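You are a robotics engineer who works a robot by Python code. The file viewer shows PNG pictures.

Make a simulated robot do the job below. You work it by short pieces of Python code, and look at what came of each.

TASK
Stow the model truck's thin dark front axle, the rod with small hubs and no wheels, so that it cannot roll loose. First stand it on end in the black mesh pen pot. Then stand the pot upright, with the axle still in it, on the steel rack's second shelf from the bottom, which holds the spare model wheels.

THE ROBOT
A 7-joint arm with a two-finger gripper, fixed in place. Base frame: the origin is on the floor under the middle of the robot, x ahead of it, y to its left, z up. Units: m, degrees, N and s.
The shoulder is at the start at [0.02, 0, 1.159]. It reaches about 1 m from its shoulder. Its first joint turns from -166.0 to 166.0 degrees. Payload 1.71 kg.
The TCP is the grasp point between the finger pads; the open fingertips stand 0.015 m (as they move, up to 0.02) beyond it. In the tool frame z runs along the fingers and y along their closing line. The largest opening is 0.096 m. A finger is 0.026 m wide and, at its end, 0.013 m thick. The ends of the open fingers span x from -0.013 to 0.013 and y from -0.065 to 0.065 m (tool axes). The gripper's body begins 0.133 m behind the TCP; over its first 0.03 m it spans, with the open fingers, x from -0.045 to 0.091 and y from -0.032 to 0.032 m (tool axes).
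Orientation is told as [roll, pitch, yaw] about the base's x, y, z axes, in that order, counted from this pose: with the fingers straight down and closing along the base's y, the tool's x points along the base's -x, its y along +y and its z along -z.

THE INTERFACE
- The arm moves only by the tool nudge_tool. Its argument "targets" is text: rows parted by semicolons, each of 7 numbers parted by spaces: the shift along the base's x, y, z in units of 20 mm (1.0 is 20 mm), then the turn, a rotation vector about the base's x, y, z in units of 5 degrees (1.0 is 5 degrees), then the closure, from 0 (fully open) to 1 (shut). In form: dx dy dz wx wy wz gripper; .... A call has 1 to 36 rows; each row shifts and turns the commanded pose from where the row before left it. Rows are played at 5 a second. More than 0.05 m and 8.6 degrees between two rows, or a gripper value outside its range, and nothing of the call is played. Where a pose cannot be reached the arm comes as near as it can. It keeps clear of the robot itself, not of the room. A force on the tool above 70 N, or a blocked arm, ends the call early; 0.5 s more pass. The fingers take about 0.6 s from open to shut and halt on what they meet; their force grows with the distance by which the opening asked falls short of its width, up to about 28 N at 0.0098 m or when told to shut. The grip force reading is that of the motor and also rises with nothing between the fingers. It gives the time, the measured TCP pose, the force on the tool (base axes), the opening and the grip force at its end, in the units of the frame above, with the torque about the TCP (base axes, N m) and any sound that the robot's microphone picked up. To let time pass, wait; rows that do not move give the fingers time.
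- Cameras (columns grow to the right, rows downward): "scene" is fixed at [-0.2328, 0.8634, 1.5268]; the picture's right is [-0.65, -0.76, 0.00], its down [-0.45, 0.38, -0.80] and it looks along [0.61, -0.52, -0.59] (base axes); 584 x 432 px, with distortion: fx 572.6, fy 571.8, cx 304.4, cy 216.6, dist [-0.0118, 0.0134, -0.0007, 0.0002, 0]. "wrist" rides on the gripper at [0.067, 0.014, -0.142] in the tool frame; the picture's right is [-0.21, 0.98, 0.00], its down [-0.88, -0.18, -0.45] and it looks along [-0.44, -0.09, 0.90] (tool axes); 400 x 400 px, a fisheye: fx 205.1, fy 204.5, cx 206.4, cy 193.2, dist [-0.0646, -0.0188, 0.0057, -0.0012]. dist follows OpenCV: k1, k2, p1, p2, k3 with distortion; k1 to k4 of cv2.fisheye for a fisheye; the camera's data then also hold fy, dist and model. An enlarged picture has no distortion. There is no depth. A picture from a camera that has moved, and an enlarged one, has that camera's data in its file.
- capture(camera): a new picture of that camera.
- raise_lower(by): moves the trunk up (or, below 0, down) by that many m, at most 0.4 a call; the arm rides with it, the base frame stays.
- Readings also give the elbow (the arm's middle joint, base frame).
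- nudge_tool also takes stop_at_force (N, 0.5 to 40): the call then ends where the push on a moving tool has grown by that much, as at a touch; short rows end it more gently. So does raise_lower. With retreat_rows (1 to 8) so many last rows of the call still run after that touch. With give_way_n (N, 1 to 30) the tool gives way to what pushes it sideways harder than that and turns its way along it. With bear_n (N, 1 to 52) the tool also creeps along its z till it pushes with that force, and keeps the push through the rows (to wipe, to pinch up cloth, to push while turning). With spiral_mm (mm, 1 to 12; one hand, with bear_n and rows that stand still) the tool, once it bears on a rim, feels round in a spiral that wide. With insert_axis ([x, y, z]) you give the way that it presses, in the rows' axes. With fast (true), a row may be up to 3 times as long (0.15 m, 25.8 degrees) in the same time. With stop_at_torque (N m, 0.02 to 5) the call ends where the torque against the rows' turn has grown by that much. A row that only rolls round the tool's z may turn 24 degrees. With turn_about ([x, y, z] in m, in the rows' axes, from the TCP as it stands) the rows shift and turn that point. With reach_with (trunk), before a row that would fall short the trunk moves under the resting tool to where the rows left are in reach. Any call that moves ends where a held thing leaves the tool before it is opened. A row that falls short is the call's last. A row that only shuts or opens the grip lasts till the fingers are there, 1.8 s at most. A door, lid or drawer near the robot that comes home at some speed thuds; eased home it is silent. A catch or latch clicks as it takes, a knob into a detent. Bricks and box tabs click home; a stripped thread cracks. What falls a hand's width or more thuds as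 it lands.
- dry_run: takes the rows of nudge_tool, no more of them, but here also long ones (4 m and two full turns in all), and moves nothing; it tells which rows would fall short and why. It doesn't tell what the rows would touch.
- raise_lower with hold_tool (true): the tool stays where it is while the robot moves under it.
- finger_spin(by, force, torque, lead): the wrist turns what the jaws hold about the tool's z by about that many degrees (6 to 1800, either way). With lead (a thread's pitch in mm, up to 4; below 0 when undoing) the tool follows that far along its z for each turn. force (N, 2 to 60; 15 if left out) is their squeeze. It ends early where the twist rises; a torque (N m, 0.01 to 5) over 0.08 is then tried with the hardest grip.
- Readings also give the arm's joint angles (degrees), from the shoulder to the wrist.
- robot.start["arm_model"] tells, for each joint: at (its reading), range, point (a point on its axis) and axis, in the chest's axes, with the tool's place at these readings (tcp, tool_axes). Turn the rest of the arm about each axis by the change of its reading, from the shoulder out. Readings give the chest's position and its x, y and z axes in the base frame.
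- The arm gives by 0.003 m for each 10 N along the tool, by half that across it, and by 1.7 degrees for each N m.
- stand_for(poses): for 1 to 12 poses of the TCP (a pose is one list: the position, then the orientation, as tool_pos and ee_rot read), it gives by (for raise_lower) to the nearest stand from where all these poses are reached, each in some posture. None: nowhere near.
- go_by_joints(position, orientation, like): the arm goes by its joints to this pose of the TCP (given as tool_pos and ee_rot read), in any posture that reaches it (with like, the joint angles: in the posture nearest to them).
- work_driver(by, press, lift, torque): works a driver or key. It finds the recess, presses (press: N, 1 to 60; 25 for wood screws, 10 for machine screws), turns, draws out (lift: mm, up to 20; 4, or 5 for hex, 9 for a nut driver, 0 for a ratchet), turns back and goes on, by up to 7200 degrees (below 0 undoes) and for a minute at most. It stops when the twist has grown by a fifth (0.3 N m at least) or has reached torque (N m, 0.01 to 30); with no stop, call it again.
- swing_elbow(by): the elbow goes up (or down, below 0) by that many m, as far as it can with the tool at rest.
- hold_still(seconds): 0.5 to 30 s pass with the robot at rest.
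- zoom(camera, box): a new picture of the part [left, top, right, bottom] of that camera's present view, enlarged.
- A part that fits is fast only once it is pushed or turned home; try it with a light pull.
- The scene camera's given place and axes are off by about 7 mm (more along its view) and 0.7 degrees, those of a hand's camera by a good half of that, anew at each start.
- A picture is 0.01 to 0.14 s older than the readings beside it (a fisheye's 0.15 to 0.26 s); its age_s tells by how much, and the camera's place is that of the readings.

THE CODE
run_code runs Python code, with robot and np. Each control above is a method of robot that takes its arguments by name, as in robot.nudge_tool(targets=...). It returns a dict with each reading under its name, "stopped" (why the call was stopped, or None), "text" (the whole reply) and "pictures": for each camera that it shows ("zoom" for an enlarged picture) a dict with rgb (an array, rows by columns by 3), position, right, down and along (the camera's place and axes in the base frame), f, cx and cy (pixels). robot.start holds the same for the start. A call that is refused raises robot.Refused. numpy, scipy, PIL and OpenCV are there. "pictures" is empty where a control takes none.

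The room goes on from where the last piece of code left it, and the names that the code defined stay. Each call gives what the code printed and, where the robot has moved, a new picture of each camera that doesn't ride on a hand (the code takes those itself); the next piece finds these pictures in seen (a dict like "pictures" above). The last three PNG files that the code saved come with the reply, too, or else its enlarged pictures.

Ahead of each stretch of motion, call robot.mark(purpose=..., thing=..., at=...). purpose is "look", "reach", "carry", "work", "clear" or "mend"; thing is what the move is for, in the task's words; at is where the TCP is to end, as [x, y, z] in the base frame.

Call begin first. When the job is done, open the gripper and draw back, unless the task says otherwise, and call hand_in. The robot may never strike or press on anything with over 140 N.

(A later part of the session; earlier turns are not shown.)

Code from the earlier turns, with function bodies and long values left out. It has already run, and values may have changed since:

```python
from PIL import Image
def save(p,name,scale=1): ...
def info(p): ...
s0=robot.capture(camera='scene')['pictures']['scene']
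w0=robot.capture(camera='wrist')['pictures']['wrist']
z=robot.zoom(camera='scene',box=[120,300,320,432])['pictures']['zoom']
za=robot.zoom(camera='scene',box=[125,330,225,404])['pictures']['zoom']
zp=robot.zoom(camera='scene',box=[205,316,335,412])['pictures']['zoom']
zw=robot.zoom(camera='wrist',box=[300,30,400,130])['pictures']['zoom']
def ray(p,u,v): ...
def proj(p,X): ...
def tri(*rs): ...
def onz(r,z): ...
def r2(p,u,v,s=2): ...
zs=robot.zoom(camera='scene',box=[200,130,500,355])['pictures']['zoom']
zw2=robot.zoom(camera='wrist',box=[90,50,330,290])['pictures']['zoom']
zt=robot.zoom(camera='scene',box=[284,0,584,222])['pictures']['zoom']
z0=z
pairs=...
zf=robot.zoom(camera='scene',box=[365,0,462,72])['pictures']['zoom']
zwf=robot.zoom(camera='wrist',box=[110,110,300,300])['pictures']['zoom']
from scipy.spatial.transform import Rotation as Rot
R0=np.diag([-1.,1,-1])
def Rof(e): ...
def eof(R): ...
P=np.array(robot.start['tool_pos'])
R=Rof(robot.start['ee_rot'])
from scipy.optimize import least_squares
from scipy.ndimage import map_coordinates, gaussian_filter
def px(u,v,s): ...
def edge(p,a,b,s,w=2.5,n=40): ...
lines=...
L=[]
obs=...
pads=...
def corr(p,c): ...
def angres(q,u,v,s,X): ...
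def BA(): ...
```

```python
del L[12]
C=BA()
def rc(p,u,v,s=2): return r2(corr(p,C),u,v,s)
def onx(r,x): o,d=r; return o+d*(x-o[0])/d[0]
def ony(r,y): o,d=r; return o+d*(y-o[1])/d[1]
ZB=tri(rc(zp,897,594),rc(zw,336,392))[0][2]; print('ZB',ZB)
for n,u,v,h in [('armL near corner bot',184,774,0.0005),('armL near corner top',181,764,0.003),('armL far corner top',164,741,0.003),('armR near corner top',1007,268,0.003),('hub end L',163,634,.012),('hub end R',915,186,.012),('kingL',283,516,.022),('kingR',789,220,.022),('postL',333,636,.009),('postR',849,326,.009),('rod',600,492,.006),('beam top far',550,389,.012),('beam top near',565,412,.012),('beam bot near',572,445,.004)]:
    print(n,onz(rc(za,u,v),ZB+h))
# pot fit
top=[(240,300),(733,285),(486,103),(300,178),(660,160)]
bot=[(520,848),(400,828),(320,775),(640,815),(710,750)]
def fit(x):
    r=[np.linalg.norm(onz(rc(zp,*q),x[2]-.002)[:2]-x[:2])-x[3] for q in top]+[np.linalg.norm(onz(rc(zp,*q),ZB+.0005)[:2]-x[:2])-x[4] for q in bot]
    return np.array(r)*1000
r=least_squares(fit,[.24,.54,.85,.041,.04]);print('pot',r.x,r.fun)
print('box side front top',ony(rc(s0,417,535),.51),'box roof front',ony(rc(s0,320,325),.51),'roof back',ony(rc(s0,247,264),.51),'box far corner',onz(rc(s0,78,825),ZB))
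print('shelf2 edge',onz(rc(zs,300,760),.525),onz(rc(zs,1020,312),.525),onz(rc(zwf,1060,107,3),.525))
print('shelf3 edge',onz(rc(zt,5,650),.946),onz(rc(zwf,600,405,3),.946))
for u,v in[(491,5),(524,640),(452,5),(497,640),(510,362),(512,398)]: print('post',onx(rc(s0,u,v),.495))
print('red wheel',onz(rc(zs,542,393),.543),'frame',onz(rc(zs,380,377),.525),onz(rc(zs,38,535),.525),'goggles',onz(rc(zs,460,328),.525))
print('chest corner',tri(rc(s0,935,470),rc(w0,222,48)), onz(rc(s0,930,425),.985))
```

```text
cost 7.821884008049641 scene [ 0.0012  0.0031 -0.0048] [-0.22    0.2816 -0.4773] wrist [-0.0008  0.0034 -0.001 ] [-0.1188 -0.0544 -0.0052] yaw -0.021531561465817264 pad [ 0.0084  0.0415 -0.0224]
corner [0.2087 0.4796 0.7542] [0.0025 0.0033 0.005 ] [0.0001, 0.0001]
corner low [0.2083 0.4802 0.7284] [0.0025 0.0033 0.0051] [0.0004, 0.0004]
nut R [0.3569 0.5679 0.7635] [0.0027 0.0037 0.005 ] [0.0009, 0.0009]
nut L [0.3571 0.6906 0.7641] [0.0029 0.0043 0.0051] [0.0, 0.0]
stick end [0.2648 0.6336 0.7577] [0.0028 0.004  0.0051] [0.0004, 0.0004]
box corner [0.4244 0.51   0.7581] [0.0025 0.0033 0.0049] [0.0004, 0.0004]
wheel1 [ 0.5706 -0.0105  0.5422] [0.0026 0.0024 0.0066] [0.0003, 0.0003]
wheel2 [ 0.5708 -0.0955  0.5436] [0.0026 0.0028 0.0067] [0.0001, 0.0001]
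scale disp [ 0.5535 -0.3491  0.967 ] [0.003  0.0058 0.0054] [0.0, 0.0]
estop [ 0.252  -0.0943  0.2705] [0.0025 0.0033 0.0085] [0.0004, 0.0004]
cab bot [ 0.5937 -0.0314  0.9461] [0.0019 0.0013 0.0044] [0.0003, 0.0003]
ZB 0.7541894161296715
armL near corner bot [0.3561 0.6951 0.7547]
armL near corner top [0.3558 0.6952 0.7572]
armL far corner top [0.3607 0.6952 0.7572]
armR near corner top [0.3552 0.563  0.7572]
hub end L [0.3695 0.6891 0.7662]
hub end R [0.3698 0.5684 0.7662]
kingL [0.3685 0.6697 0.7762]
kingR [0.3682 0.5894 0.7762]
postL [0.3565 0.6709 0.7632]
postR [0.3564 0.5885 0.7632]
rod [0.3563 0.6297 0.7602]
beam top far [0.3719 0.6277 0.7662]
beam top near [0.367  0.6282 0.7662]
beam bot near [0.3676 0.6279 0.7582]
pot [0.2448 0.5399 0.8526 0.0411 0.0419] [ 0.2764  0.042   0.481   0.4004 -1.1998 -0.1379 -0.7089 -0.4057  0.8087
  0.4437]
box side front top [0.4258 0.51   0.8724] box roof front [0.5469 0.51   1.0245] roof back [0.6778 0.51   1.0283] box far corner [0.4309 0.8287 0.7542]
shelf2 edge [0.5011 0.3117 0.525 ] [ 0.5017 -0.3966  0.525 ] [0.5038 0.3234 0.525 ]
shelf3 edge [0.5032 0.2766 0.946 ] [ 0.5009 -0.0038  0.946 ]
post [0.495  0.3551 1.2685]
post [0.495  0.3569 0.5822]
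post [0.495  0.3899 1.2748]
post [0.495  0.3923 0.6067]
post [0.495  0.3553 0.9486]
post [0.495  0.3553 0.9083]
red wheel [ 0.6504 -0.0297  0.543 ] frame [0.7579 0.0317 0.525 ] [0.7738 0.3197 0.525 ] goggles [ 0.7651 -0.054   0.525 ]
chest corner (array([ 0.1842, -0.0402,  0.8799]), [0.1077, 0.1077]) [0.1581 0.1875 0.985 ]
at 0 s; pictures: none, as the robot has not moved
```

```python
from scipy.interpolate import CubicSpline, PchipInterpolator
from scipy.spatial.transform import RotationSpline
cur=dict(robot.start)
def pose(): return np.array(cur['tool_pos']),Rof(cur['ee_rot'])
def rv(ax,deg): return Rot.from_rotvec(np.radians(deg)*np.array(ax,float)).as_matrix()
X_,Y_,Z_=np.eye(3)
def clo(w): return float(np.clip(1-w/0.096,0,1))
def rows_of(poses,start=None):
    p,Rm=start or pose(); out=[]
    for q,Q,g in poses:
        out.append(np.r_[(np.array(q)-p)/.02,np.degrees(Rot.from_matrix(Q@Rm.T).as_rotvec())/5,g]); p,Rm=np.array(q),Q
    return out
def txt(rows): return '; '.join(' '.join('%.4f'%v for v in r) for r in rows)
G=0.0
def path(wps,vmax=.04,wmax=7.,nmin=3):
    p,Rm=pose(); W=[(p,Rm,G)]+list(wps)
    d=[max(np.linalg.norm(np.array(b[0])-a[0])/vmax,np.degrees(Rot.from_matrix(b[1]@a[1].T).magnitude())/wmax,.3) for a,b in zip(W,W[1:])]
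    t=np.r_[0,np.cumsum(d)]
    ps=PchipInterpolator(t,np.array([w[0] for w in W])); gs=PchipInterpolator(t,[w[2] for w in W]); rs=RotationSpline(t,Rot.from_matrix([w[1] for w in W]))
    n=max(nmin,int(t[-1]))
    while True:
        k=np.arange(n)+.5; v=np.minimum(1,np.minimum(k,n-k)/3.); s=np.cumsum(v)/v.sum()*t[-1]; s[-1]=t[-1]
        poses=[(ps(u),rs(u).as_matrix(),float(np.clip(gs(u),0,1))) for u in s]; rows=np.array(rows_of(poses))
        if np.linalg.norm(rows[:,:3],axis=1).max()*.02<=vmax*1.1 and np.linalg.norm(rows[:,3:6],axis=1).max()*5<=wmax*1.1: return poses
        n+=1
def play(poses,**kw):
    global cur,G
    cur=robot.nudge_tool(targets=txt(rows_of(poses)),**kw); G=poses[-1][2]; print(len(poses),'rows;',cur['stopped']); print(cur['text']); return cur
def wcap(box=None):
    p=(robot.zoom(camera='wrist',box=box)['pictures']['zoom'] if box else robot.capture(camera='wrist')['pictures']['wrist']); p['tool']=pose(); return p
def scap(box): return robot.zoom(camera='scene',box=box)['pictures']['zoom']
Rg=rv(Z_,90)@R0
Ri=rv(Z_,90)@rv(X_,-80)@Rg
Rp=rv(Z_,90)@rv(X_,-68)@Rg
print(Rg,Ri,eof(Ri))
key=[([.38,.3,1.06],rv(Z_,45)@R0,.2),([.3675,.58,.85],Rg,.45),([.3675,.58,.775],Rg,.45),([.3675,.58,.85],Rg,.8),([.31,.56,.98],Rot.from_rotvec(Rot.from_matrix(Ri@Rg.T).as_rotvec()/2).as_matrix()@Rg,.8),([.245,.54,.99],Ri,.8),([.245,.54,.875],Ri,.8),([.19,.54,.86],Rp,0),([.235,.54,.82],Rp,0),([.235,.54,.86],Rp,.2),([.36,.33,.85],Rp,.2),([.42,.2,.66],Rp,.2),([.58,.18,.62],Rp,.2),([.58,.18,.59],Rp,.2)]
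print(robot.dry_run(targets=txt(rows_of(key)))['text'])
```

```text
[[-0. -1.  0.]
 [-1.  0.  0.]
 [ 0.  0. -1.]] [[ 0.1736 -0.      0.9848]
 [-0.     -1.     -0.    ]
 [ 0.9848 -0.     -0.1736]] [ -0.  80. 180.]
every row is in reach
at 0 s; pictures: scene
```

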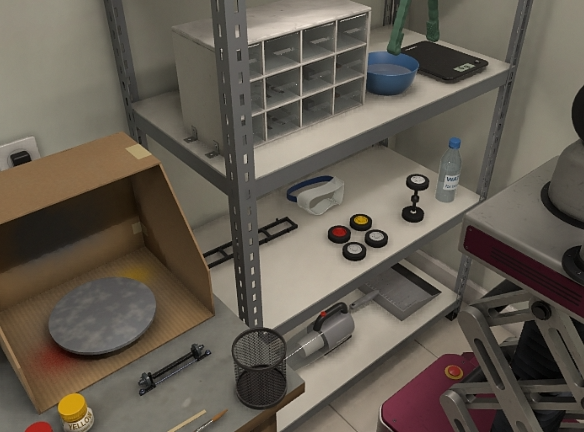

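```python
robot.mark(purpose='reach',thing='front axle',at=[.3675,.58,.775])
play(path([([.378,.29,1.08],rv(Z_,45)@R0,.2),([.364,.535,.955],rv(Z_,86)@R0,.45),([.3675,.58,.845],Rg,.48)]))
w1=wcap(); save(w1,'w1.png',2)
c=proj(corr(w1,C),[.367,.629,.765])[0]; print(c)
w1a=wcap([int(c[0]-60),int(c[1]-60),int(c[0]+60),int(c[1]+60)]); save(w1a,'w1a.png',3)
c=proj(corr(w1,C),[.245,.54,.81])[0]; print(c)
w1p=wcap([max(0,int(c[0]-75)),int(c[1]-75),max(0,int(c[0]-75))+150,int(c[1]+75)]); save(w1p,'w1p.png',3)
```

```text
21 rows; None
time: 5.3
tool_pos: [0.3646, 0.5808, 0.846]
ee_rot: [-0.1, -0.2, 90.2]
ft_force: [-0.7, -0.8, 0.4]
torque: [-0.01, -0.04, 0.03]
width: 0.049
gripper_force: 0.1
joint angles: [-50.0, 66.8, 22.1, 64.7, -27.0, 52.6, -14.1]
elbow: [0.2583, 0.3027, 1.2858]
joints allow a turn about the tool's z of: [220.0, -170.0]
trunk travel left (down, up): [-0.238, 0.148]
chest position: [0.0192, -0.0004, 1.158]
chest axes: [[0.9999, 0.0, -0.0165], [0.0, 1.0, 0.0], [0.0165, 0.0, 0.9999]]
[210.7647 196.096 ]
[315.5198 115.2784]
at 5 s; pictures: scene, w1.png, w1a.png, w1p.png
```

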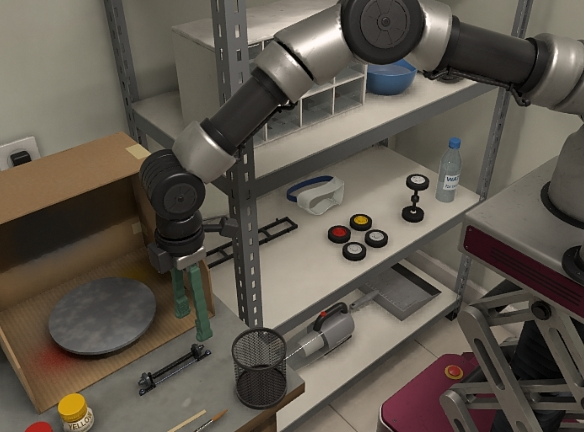

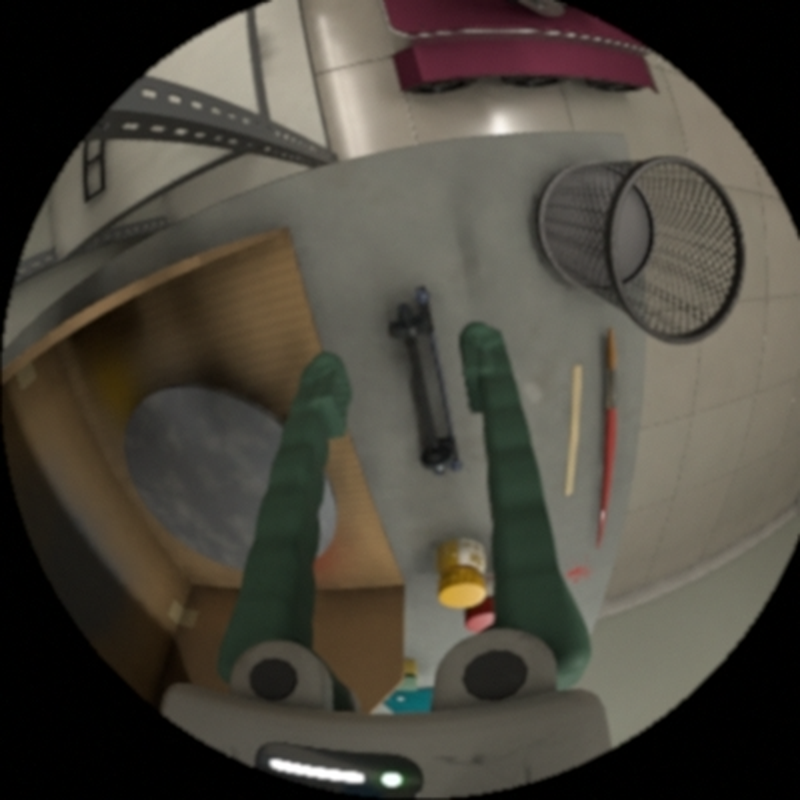

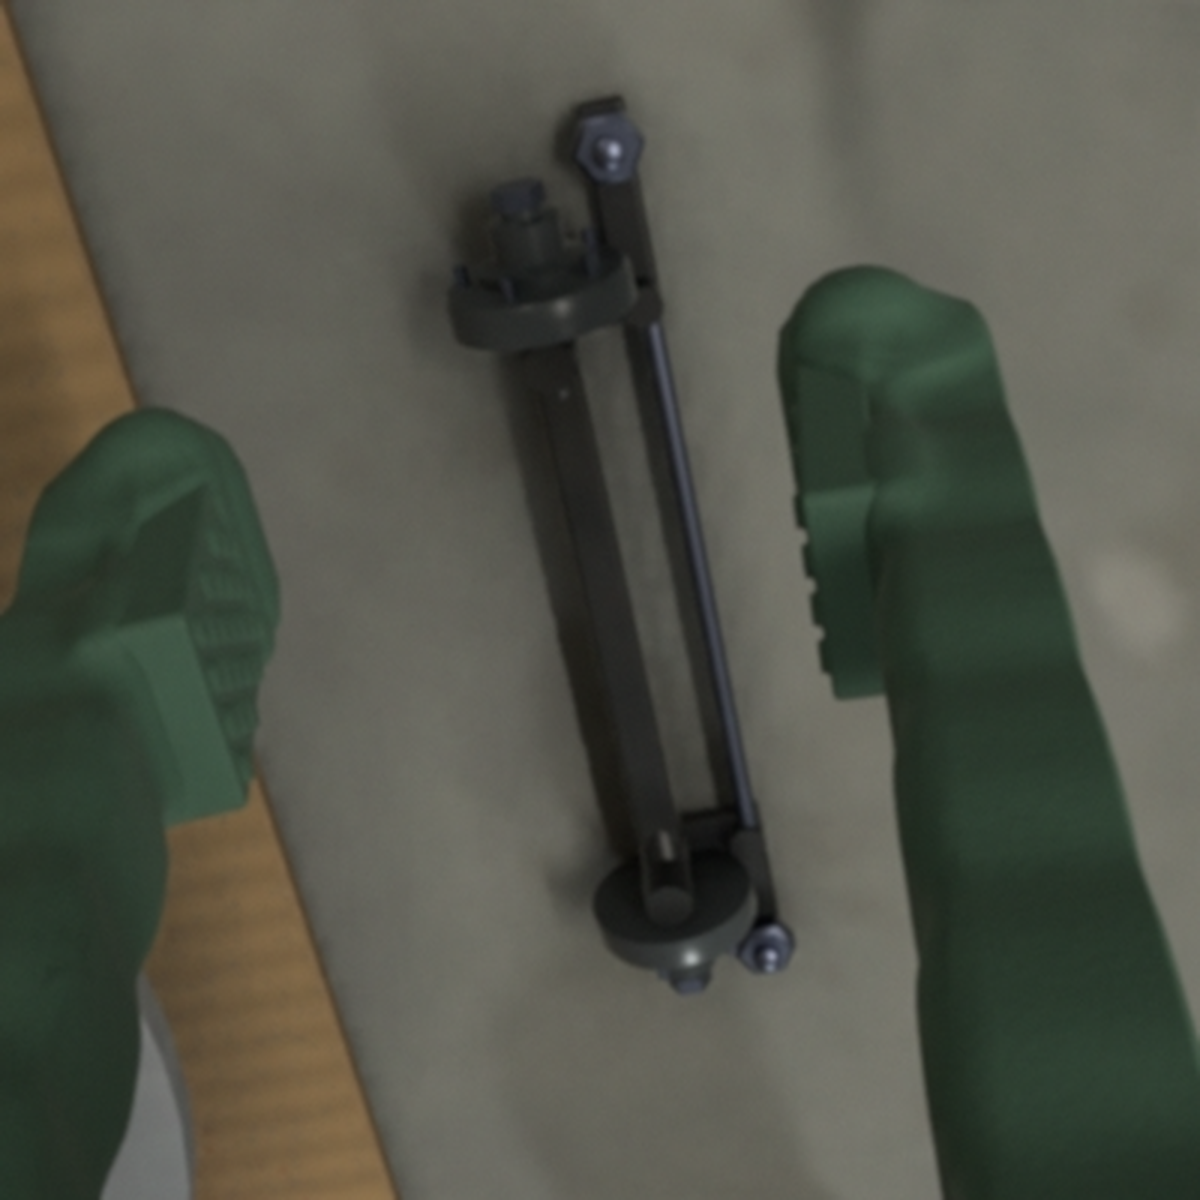

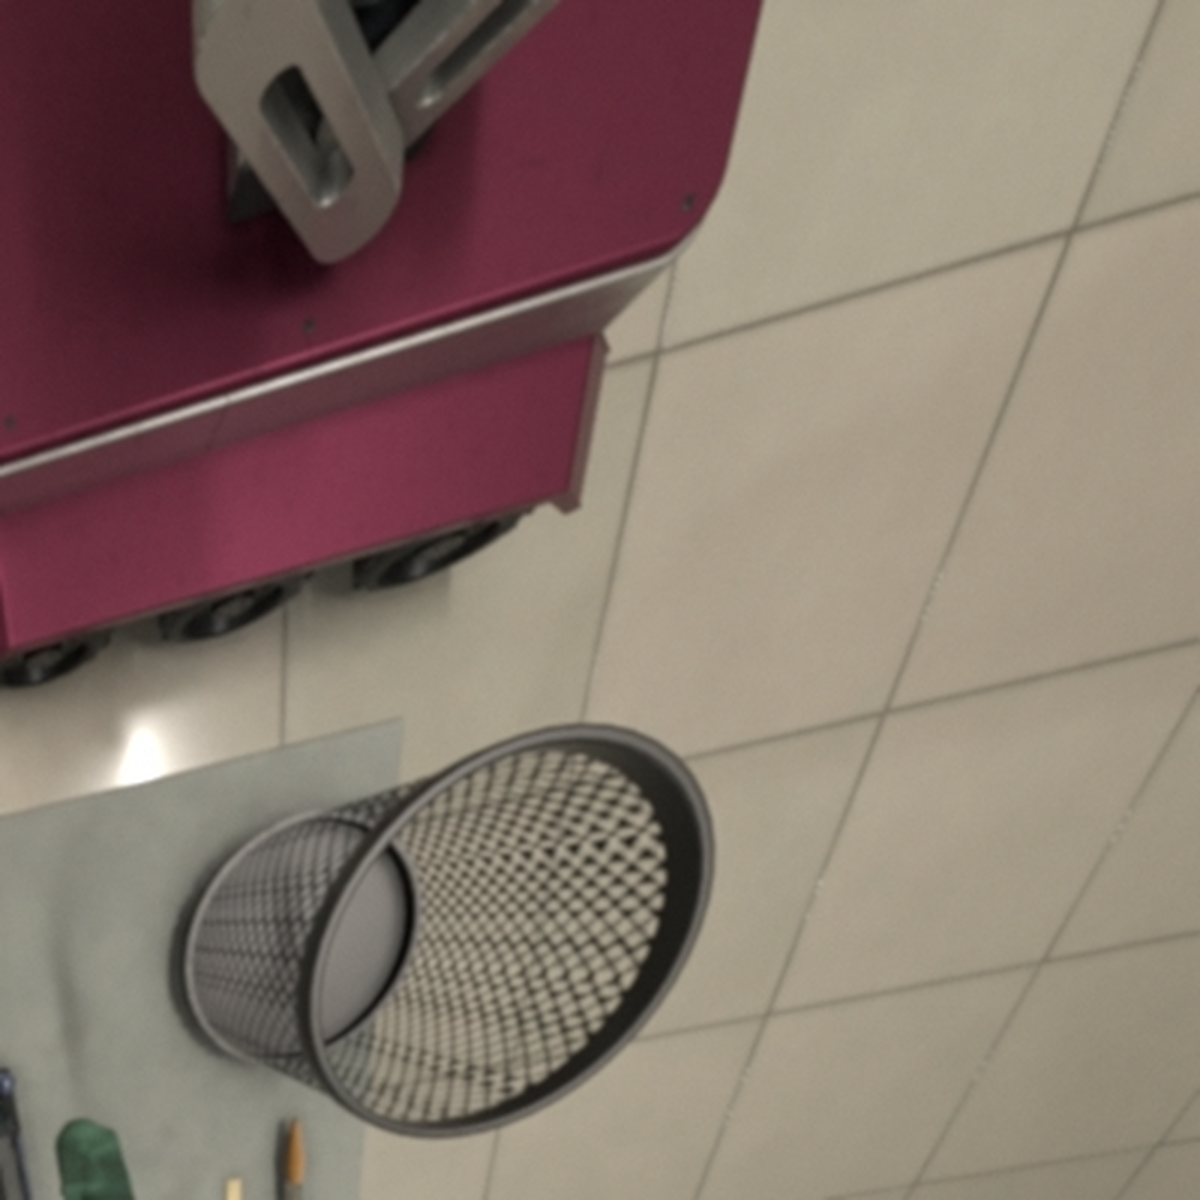

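```python
obs['nut R'].append((w1a,608,153,3)); obs['nut L'].append((w1a,769,958,3)); obs['corner'].append((w1p,403,717,3)); obs['stick end'].append((w1p,235,1179,3)); obs['box corner'].append((w1,288,229,2))
obs['kingL']=[(za,283,516,2),(w1a,669,904,3)]
obs['brush']=[(zp,205,845,2),(w1p,296,1120,3)]
obs['armR']=[(za,1007,268,2),(w1a,625,104,3)]
C=BA()
zf1=scap([140,290,237,362]); 
from PIL import ImageDraw
def overlay(p,pts,name,s=2):
    im=Image.fromarray(p['rgb']); im=im.resize((im.width*s,im.height*s),Image.LANCZOS); d=ImageDraw.Draw(im)
    for u,v in (proj(corr(p,C),pts)+.5)*s-.5: d.ellipse([u-2,v-2,u+2,v+2],fill='red')
    im.save(name)
P1,R1=pose()
pts=[P1+R1@np.array([x,y,z]) for x in(-.0084,.0084) for y in(-.0245,.0245) for z in(-.02,0,.019)]
overlay(zf1,pts,'zf1.png'); overlay(w1a,pts,'w1ao.png',3)
```

```text
cost 10.304118180957325 scene [-0.0004  0.0022 -0.0051] [-0.2078  0.2941 -0.3836] wrist [-0.0005  0.0031 -0.001 ] [-0.2608  0.0459 -0.1355] yaw 0.07531645730486543 pad [ 0.0084  0.0417 -0.0214]
corner [0.2059 0.4804 0.7563] [0.0007 0.0007 0.0035] [0.0004, 0.0005, 0.0007]
corner low [0.2061 0.4811 0.7297] [0.0011 0.0011 0.0039] [0.0003, 0.0003]
nut R [0.3542 0.5694 0.765 ] [0.0005 0.001  0.0037] [0.0006, 0.001, 0.0006]
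nut L [0.3538 0.6915 0.7659] [0.0006 0.0017 0.0036] [0.0002, 0.0003, 0.0002]
stick end [0.262  0.6338 0.7588] [0.0007 0.0013 0.0036] [0.0004, 0.0008, 0.0008]
box corner [0.4217 0.5114 0.7592] [0.001  0.0009 0.0038] [0.0005, 0.0006, 0.0003]
wheel1 [ 0.5688 -0.0085  0.543 ] [0.0021 0.0018 0.0046] [0.0004, 0.0004]
wheel2 [ 0.5692 -0.0933  0.5444] [0.0022 0.0021 0.0048] [0.0002, 0.0002]
scale disp [ 0.5529 -0.3472  0.9668] [0.0027 0.0048 0.0046] [0.0001, 0.0001]
estop [ 0.2506 -0.0921  0.2725] [0.0017 0.0027 0.0058] [0.0005, 0.0005]
cab bot [ 0.593  -0.0304  0.9455] [0.0016 0.0011 0.0036] [0.0002, 0.0002]
kingL [0.3657 0.6705 0.7774] [0.0006 0.0016 0.0036] [0.0, 0.0]
brush [0.2387 0.6084 0.7644] [0.0008 0.0011 0.0035] [0.0002, 0.0002]
armR [0.3512 0.5651 0.7605] [0.0005 0.001  0.0038] [0.0002, 0.0002]
at 5 s; pictures: zf1.png, w1ao.png
```

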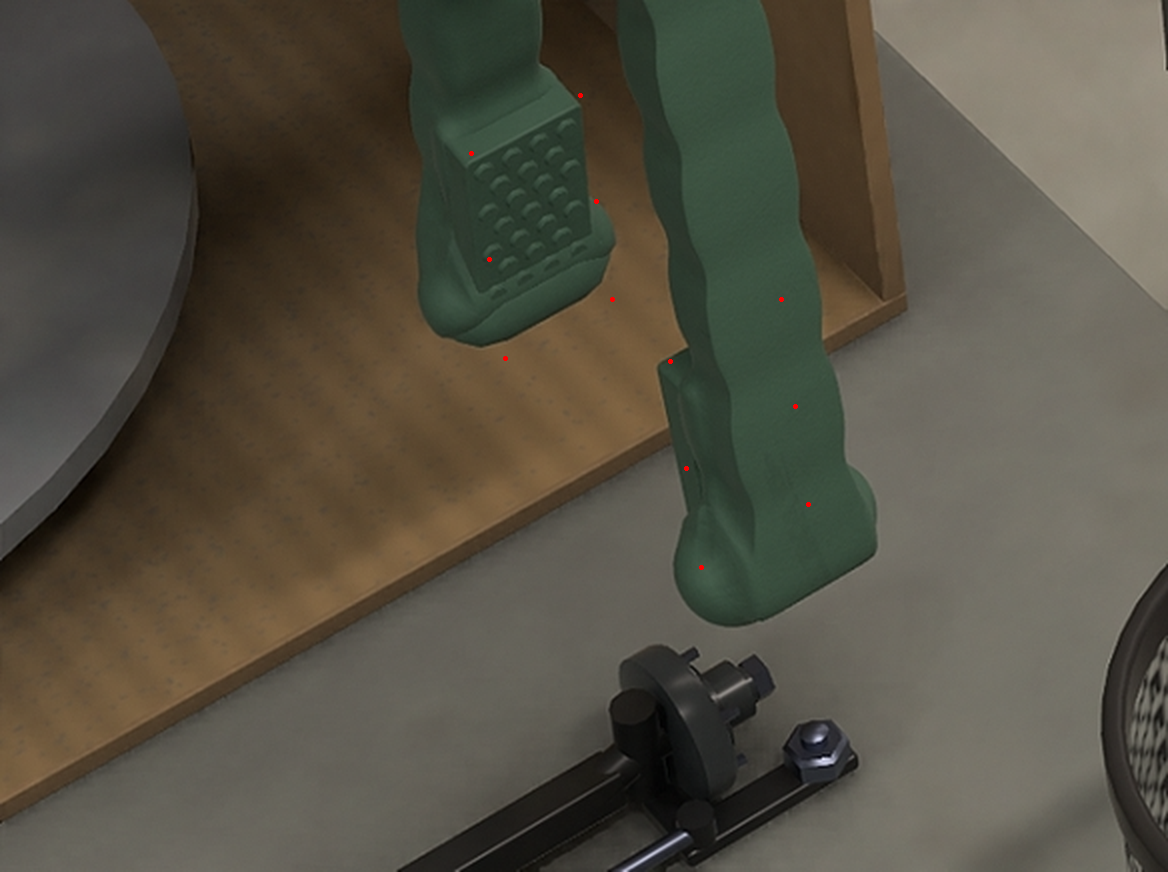

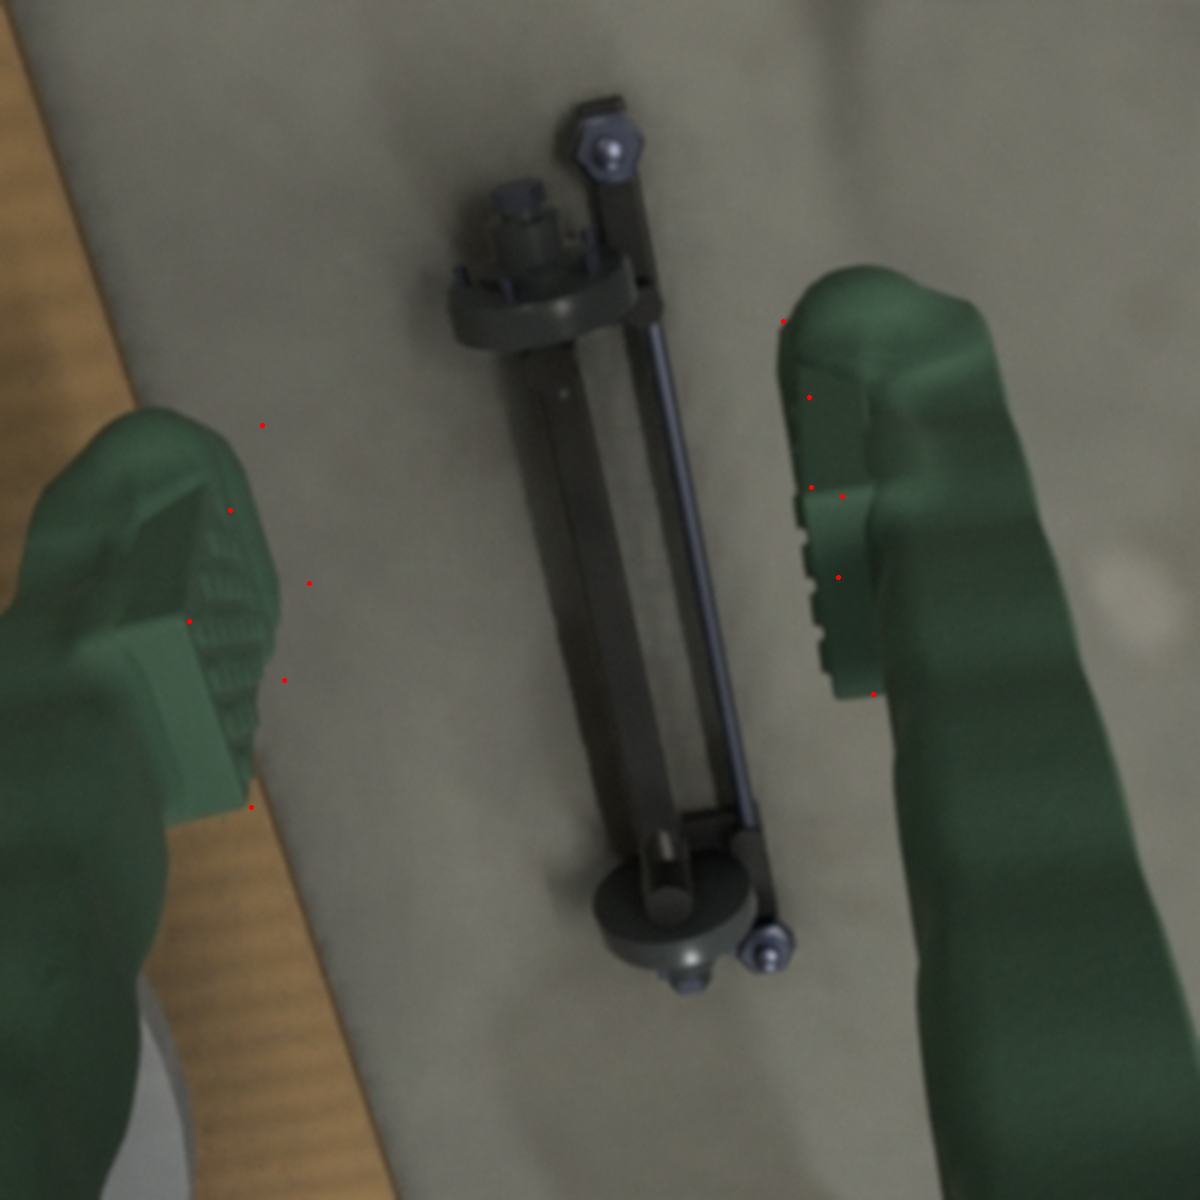

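```python
for a,b in [((580,103),(185,617)),((470,163),(245,805)),((658,365),(838,698)),((593,232),(210,480))]:
    X,e=tri(rc(zf1,*a),rc(w1a,*b,3)); print('pad',R1.T@(X-P1),e)
def dist_axis(r,y,z):
    o=R1.T@(r[0]-P1); d=R1.T@r[1]; d=d[1:]/np.linalg.norm(d[1:]); e=np.array([y,z])-o[1:]; return abs(e[0]*d[1]-e[1]*d[0])
def f(x):
    yc,zc,r,y0=x
    return np.array([dist_axis(rc(zf1,540,324),y0-yc,zc)-r,dist_axis(rc(w1a,265,530,3),y0-yc,zc)-r,dist_axis(rc(w1a,783,400,3),y0+yc,zc)-r,dist_axis(rc(zf1,790,603),y0+yc,zc)-r])*1e3
r=least_squares(f,[.034,.011,.0065,0]); print('tip',r.x,r.fun)
ZB=tri(*[rc(*o) for o in obs['corner']])[0][2]; print('ZB',ZB)
for n,u,v,h in [('hub +x',452,315,.0115),('hub -x',635,280,.0115),('post -x',663,302,.008),('nut -x',643,143,.006),('hub end',517,185,.013),('hubL +x',594,905,.0115),('hubL -x',754,890,.0115),('hub top out',545,303,.023),('hub top in',553,343,.023)]: print(n,onz(rc(w1a,u,v,3),ZB+h))
topw=[(713,850),(590,722),(440,1138),(303,1000),(640,1038),(420,786),(335,1097),(685,762)]
botw=[(186,960),(230,870),(215,1045)]
def fit(x):
    r=[np.linalg.norm(onz(rc(zp,*q),x[2]-.002)[:2]-x[:2])-x[3] for q in top]+[np.linalg.norm(onz(rc(zp,*q),ZB+.0005)[:2]-x[:2])-x[4] for q in bot]
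    r+=[np.linalg.norm(onz(rc(w1p,*q,3),x[2]-.002)[:2]-x[:2])-x[3] for q in topw]+[np.linalg.norm(onz(rc(w1p,*q,3),ZB+.0005)[:2]-x[:2])-x[4] for q in botw]
    return np.array(r)*1000
r=least_squares(fit,[.24,.54,.85,.041,.04]);print('pot',r.x,r.fun)
```

```text
pad [ 0.0082 -0.0251 -0.0184] [0.0002, 0.0002]
pad [-0.0089 -0.0252 -0.0182] [0.0004, 0.0004]
pad [-0.0092  0.022  -0.0179] [0.0002, 0.0002]
pad [ 0.0084 -0.0276  0.0082] [0.0002, 0.0002]
tip [ 0.0322  0.0158  0.0073 -0.0017] [-0. -0. -0.  0.]
ZB 0.7559516529699873
hub +x [0.3769 0.5847 0.7675]
hub -x [0.354  0.5849 0.7675]
post -x [0.3512 0.5895 0.764 ]
nut -x [0.35   0.5699 0.762 ]
hub end [0.3655 0.5701 0.769 ]
hubL +x [0.3771 0.6758 0.7675]
hubL -x [0.354  0.6778 0.7675]
hub top out [0.3645 0.5818 0.779 ]
hub top in [0.3646 0.5868 0.779 ]
pot [0.2396 0.5429 0.8563 0.0417 0.0393] [-0.7151 -0.7419  0.8323  0.2165 -1.1396 -0.7966 -1.0085  0.2141  0.6563
  1.2412 -0.3652  0.2516 -1.0658  0.735   0.9522  1.2416 -0.4196  0.2182
 -0.6375 -1.7644  2.0955]
at 5 s; pictures: none, as the robot has not moved
```

```python
p,Rm=pose()
ps=[(np.array([x,.5806,z]),Rg,G) for x,z in[(.364,.838),(.363,.822),(.3623,.804),(.3623,.792),(.3623,.787)]]
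play(ps)
p,Rm=pose()
play([(np.array([.3623,.5806,z]),Rm,G) for z in np.linspace(p[2],.7800,6)[1:]],stop_at_force=2.5)
zf2=scap([150,315,247,387]); save(zf2,'zf2.png',2)
w2a=wcap([150,130,270,250]); save(w2a,'w2a.png',3)
```

```text
5 rows; None
time: 6.8
tool_pos: [0.3631, 0.5816, 0.786]
ee_rot: [0.3, 0.2, 90.0]
ft_force: [0.2, -0.7, 0.3]
torque: [-0.04, -0.04, 0.0]
width: 0.049
gripper_force: 0.1
joint angles: [-51.0, 73.0, 20.8, 61.6, -27.4, 49.6, -14.0]
elbow: [0.2558, 0.3168, 1.2422]
joints allow a turn about the tool's z of: [220.0, -170.0]
trunk travel left (down, up): [-0.238, 0.148]
chest position: [0.0194, -0.0003, 1.158]
chest axes: [[0.9999, 0.0, -0.0166], [0.0, 1.0, -0.0001], [0.0166, 0.0001, 0.9999]]
5 rows; None
time: 8.1
tool_pos: [0.3614, 0.5791, 0.7809]
ee_rot: [0.3, 0.2, 90.0]
ft_force: [0.1, -0.7, 0.2]
torque: [-0.03, 0.0, -0.04]
width: 0.049
gripper_force: 0.1
joint angles: [-51.0, 73.3, 20.6, 62.1, -27.6, 48.8, -13.8]
elbow: [0.2627, 0.3141, 1.2395]
joints allow a turn about the tool's z of: [220.0, -170.0]
trunk travel left (down, up): [-0.238, 0.148]
chest position: [0.0194, -0.0003, 1.158]
chest axes: [[0.9999, 0.0, -0.0166], [0.0, 1.0, -0.0001], [0.0166, 0.0001, 0.9999]]
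at 8 s; pictures: scene, zf2.png, w2a.png
```

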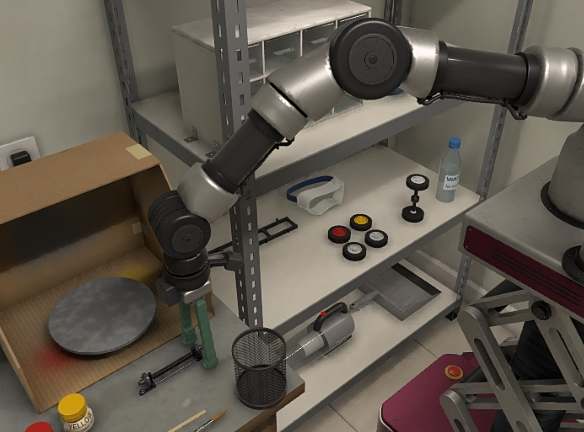

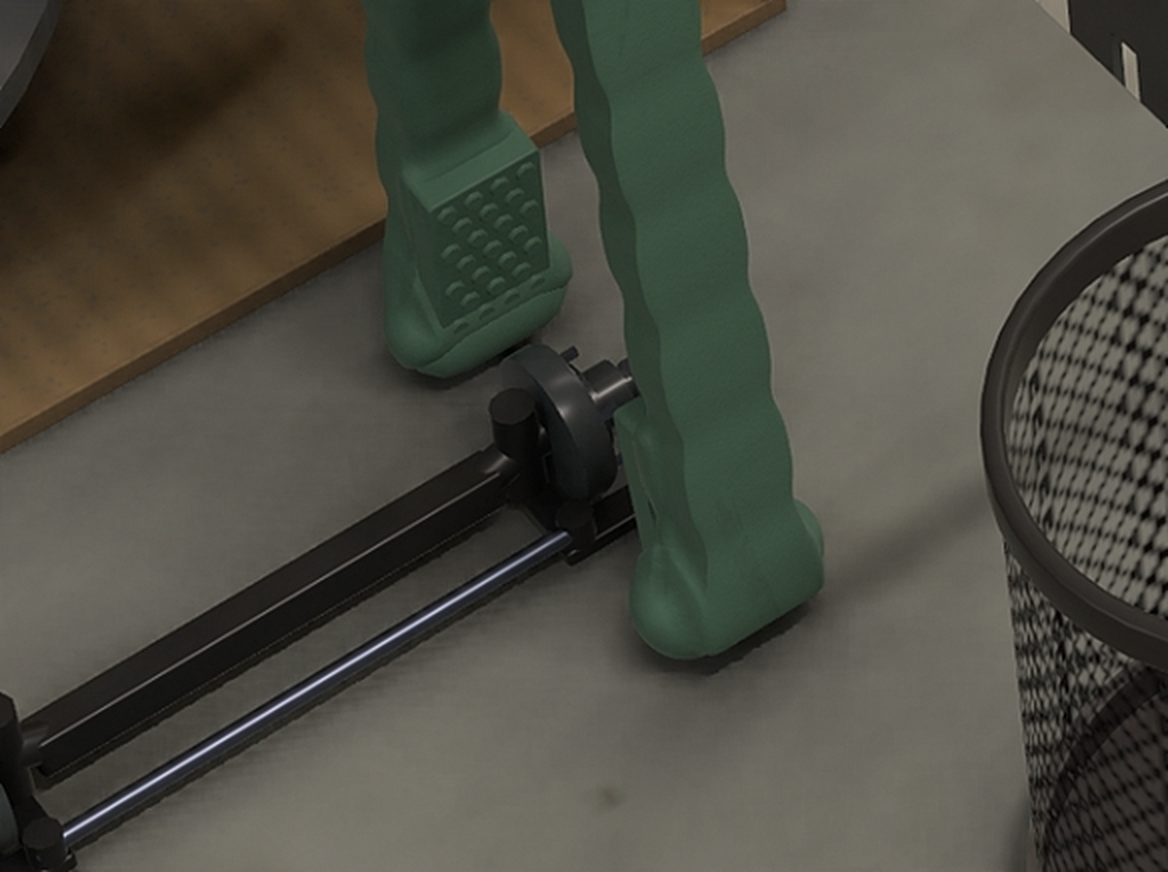

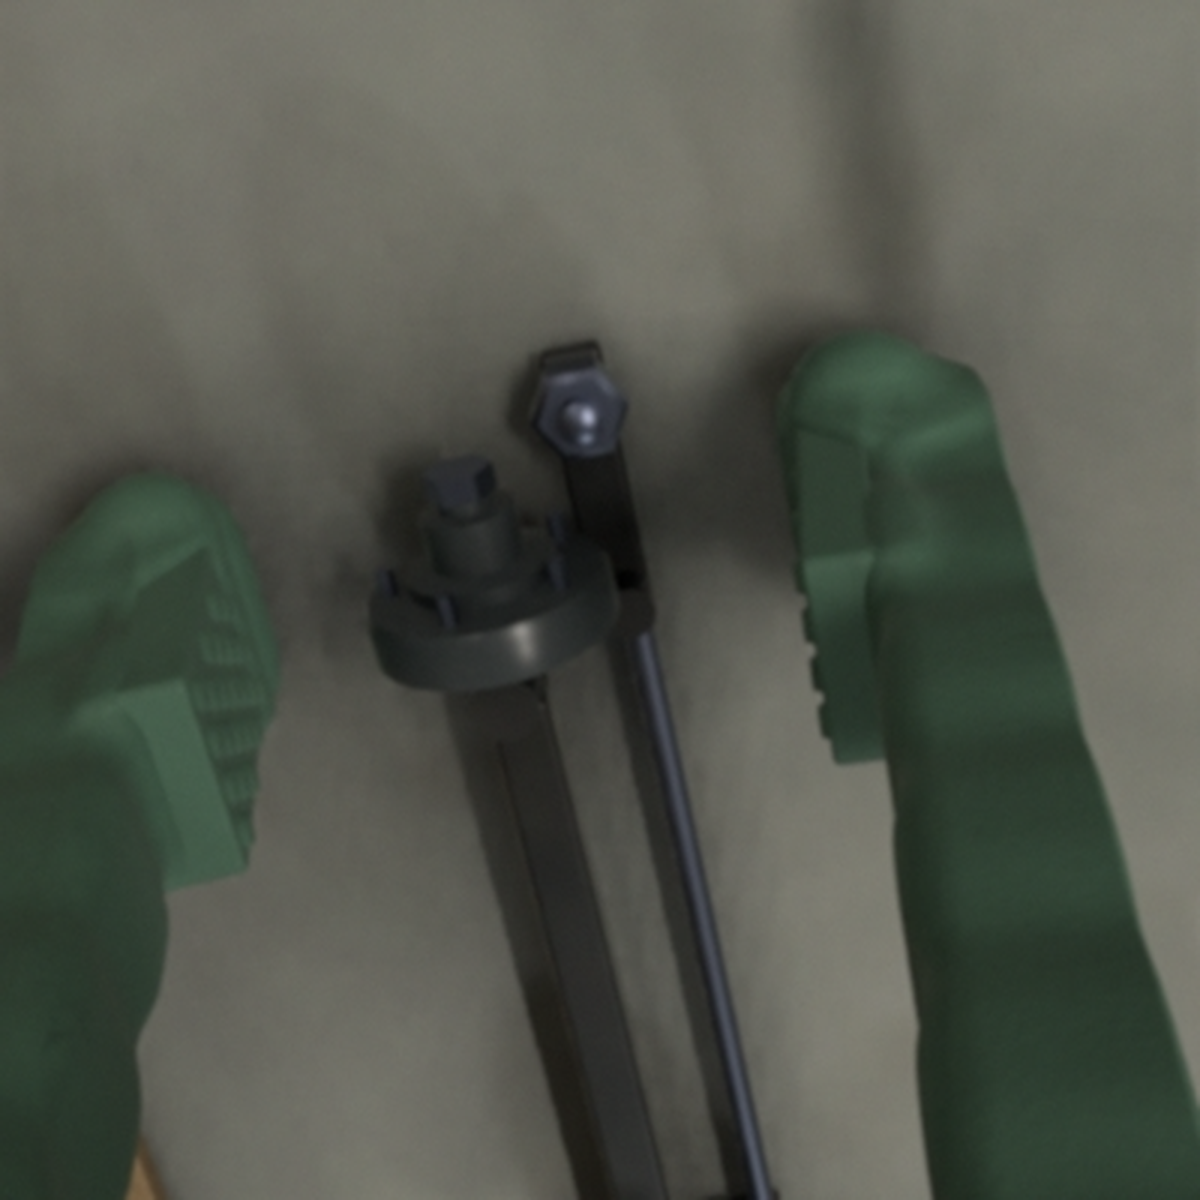

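```python
p,Rm=pose(); q=p+np.array([.0005,.0008,-.0003])
play([(q,Rm,clo(w)) for w in(.038,.029,.022,.016,.016)])
zf3=scap([130,320,227,392]); save(zf3,'zf3.png',2)
w3a=wcap([145,140,295,290]); save(w3a,'w3a.png',3)
```

```text
5 rows; None
time: 10.1
tool_pos: [0.3628, 0.5799, 0.7808]
ee_rot: [0.3, -0.2, 89.8]
ft_force: [0.0, 0.6, 0.8]
mean force: [-0.06, 0.07, 0.21]
torque: [-0.05, -0.03, 0.01]
width: 0.0201
gripper_force: 7.7
joint angles: [-50.8, 73.3, 20.7, 62.2, -27.5, 48.4, -13.9]
elbow: [0.2619, 0.3149, 1.2397]
joints allow a turn about the tool's z of: [220.0, -170.0]
trunk travel left (down, up): [-0.238, 0.148]
chest position: [0.0194, -0.0003, 1.158]
chest axes: [[0.9999, 0.0, -0.0166], [0.0, 1.0, -0.0001], [0.0166, 0.0001, 0.9999]]
at 10 s; pictures: scene, zf3.png, w3a.png
```

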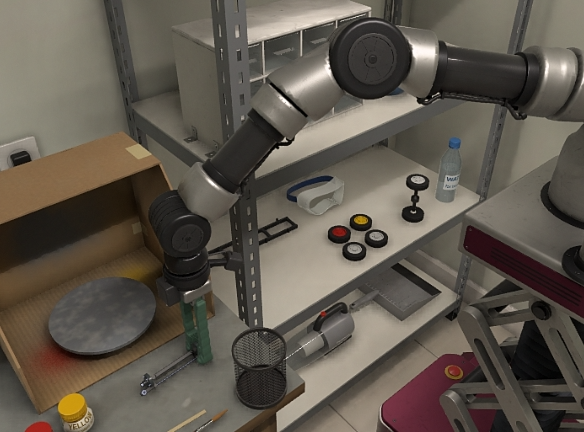

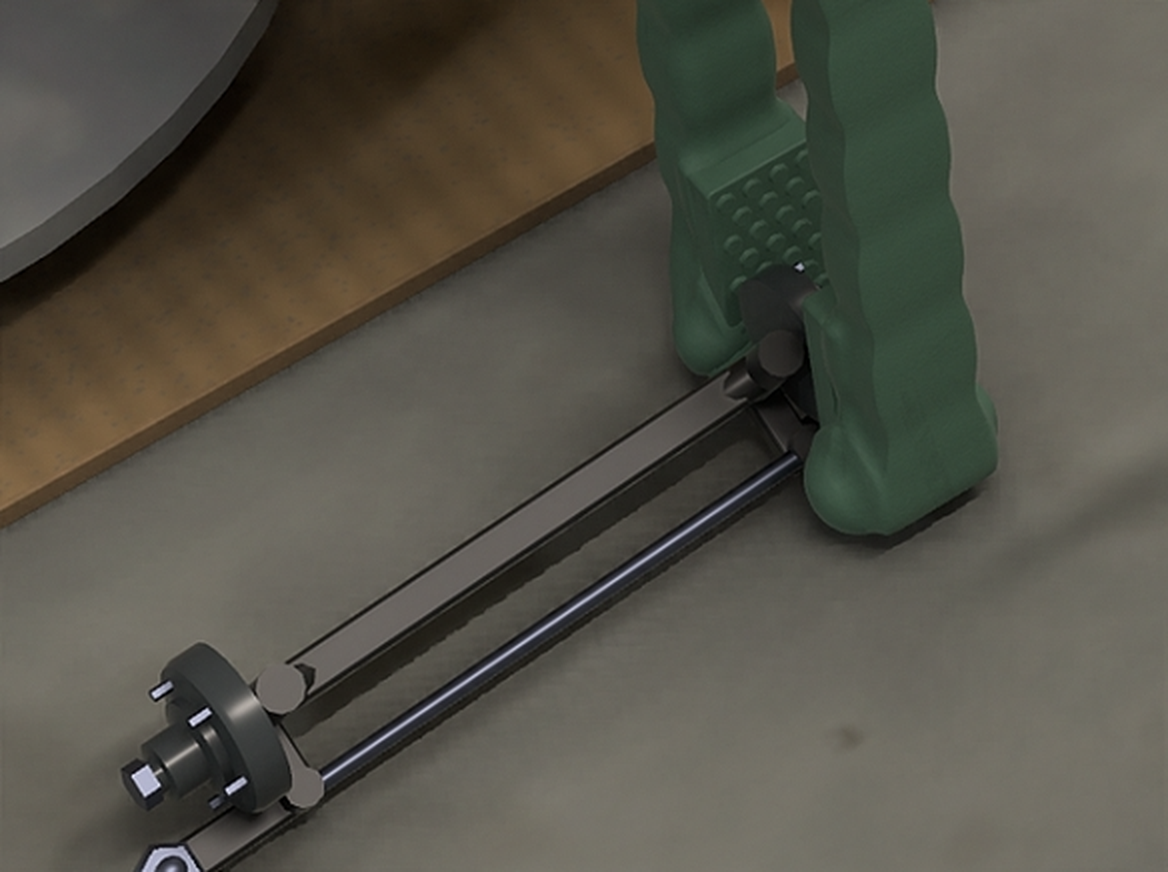

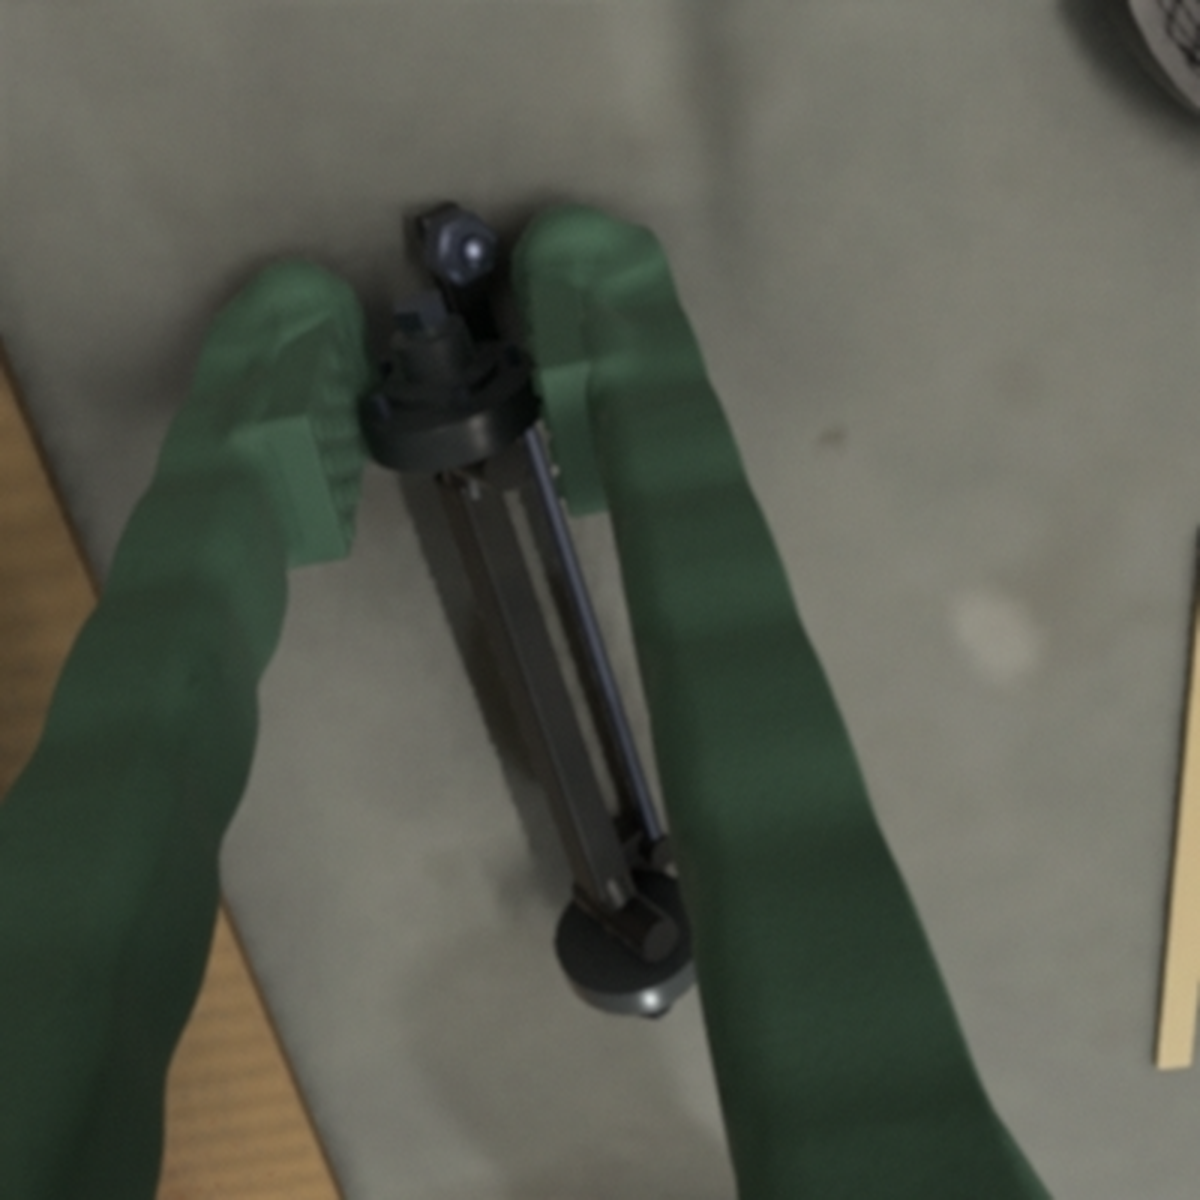

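```python
robot.mark(purpose='carry',thing='front axle',at=[.24,.543,.875])
p,Rm=pose(); g=clo(.008)
play([(p+np.array([0,0,dz]),Rm,g) for dz in(0,0,.004,.014,.03,.048,.06)])
zf4=scap([115,290,235,380]); save(zf4,'zf4.png',2)
w4a=wcap([145,140,295,290]); save(w4a,'w4a.png',3)
```

```text
7 rows; None
time: 12.2
tool_pos: [0.3621, 0.5811, 0.842]
ee_rot: [-0.1, 0.1, 89.8]
ft_force: [0.8, -0.6, 0.1]
torque: [-0.02, -0.01, 0.02]
width: 0.0201
gripper_force: 23.7
joint angles: [-50.5, 67.1, 21.5, 64.8, -26.4, 52.3, -13.8]
elbow: [0.2506, 0.3055, 1.2831]
joints allow a turn about the tool's z of: [220.0, -170.0]
trunk travel left (down, up): [-0.238, 0.148]
chest position: [0.0194, -0.0003, 1.158]
chest axes: [[0.9999, 0.0, -0.0167], [0.0, 1.0, -0.0001], [0.0167, 0.0001, 0.9999]]
at 12 s; pictures: scene, zf4.png, w4a.png
```

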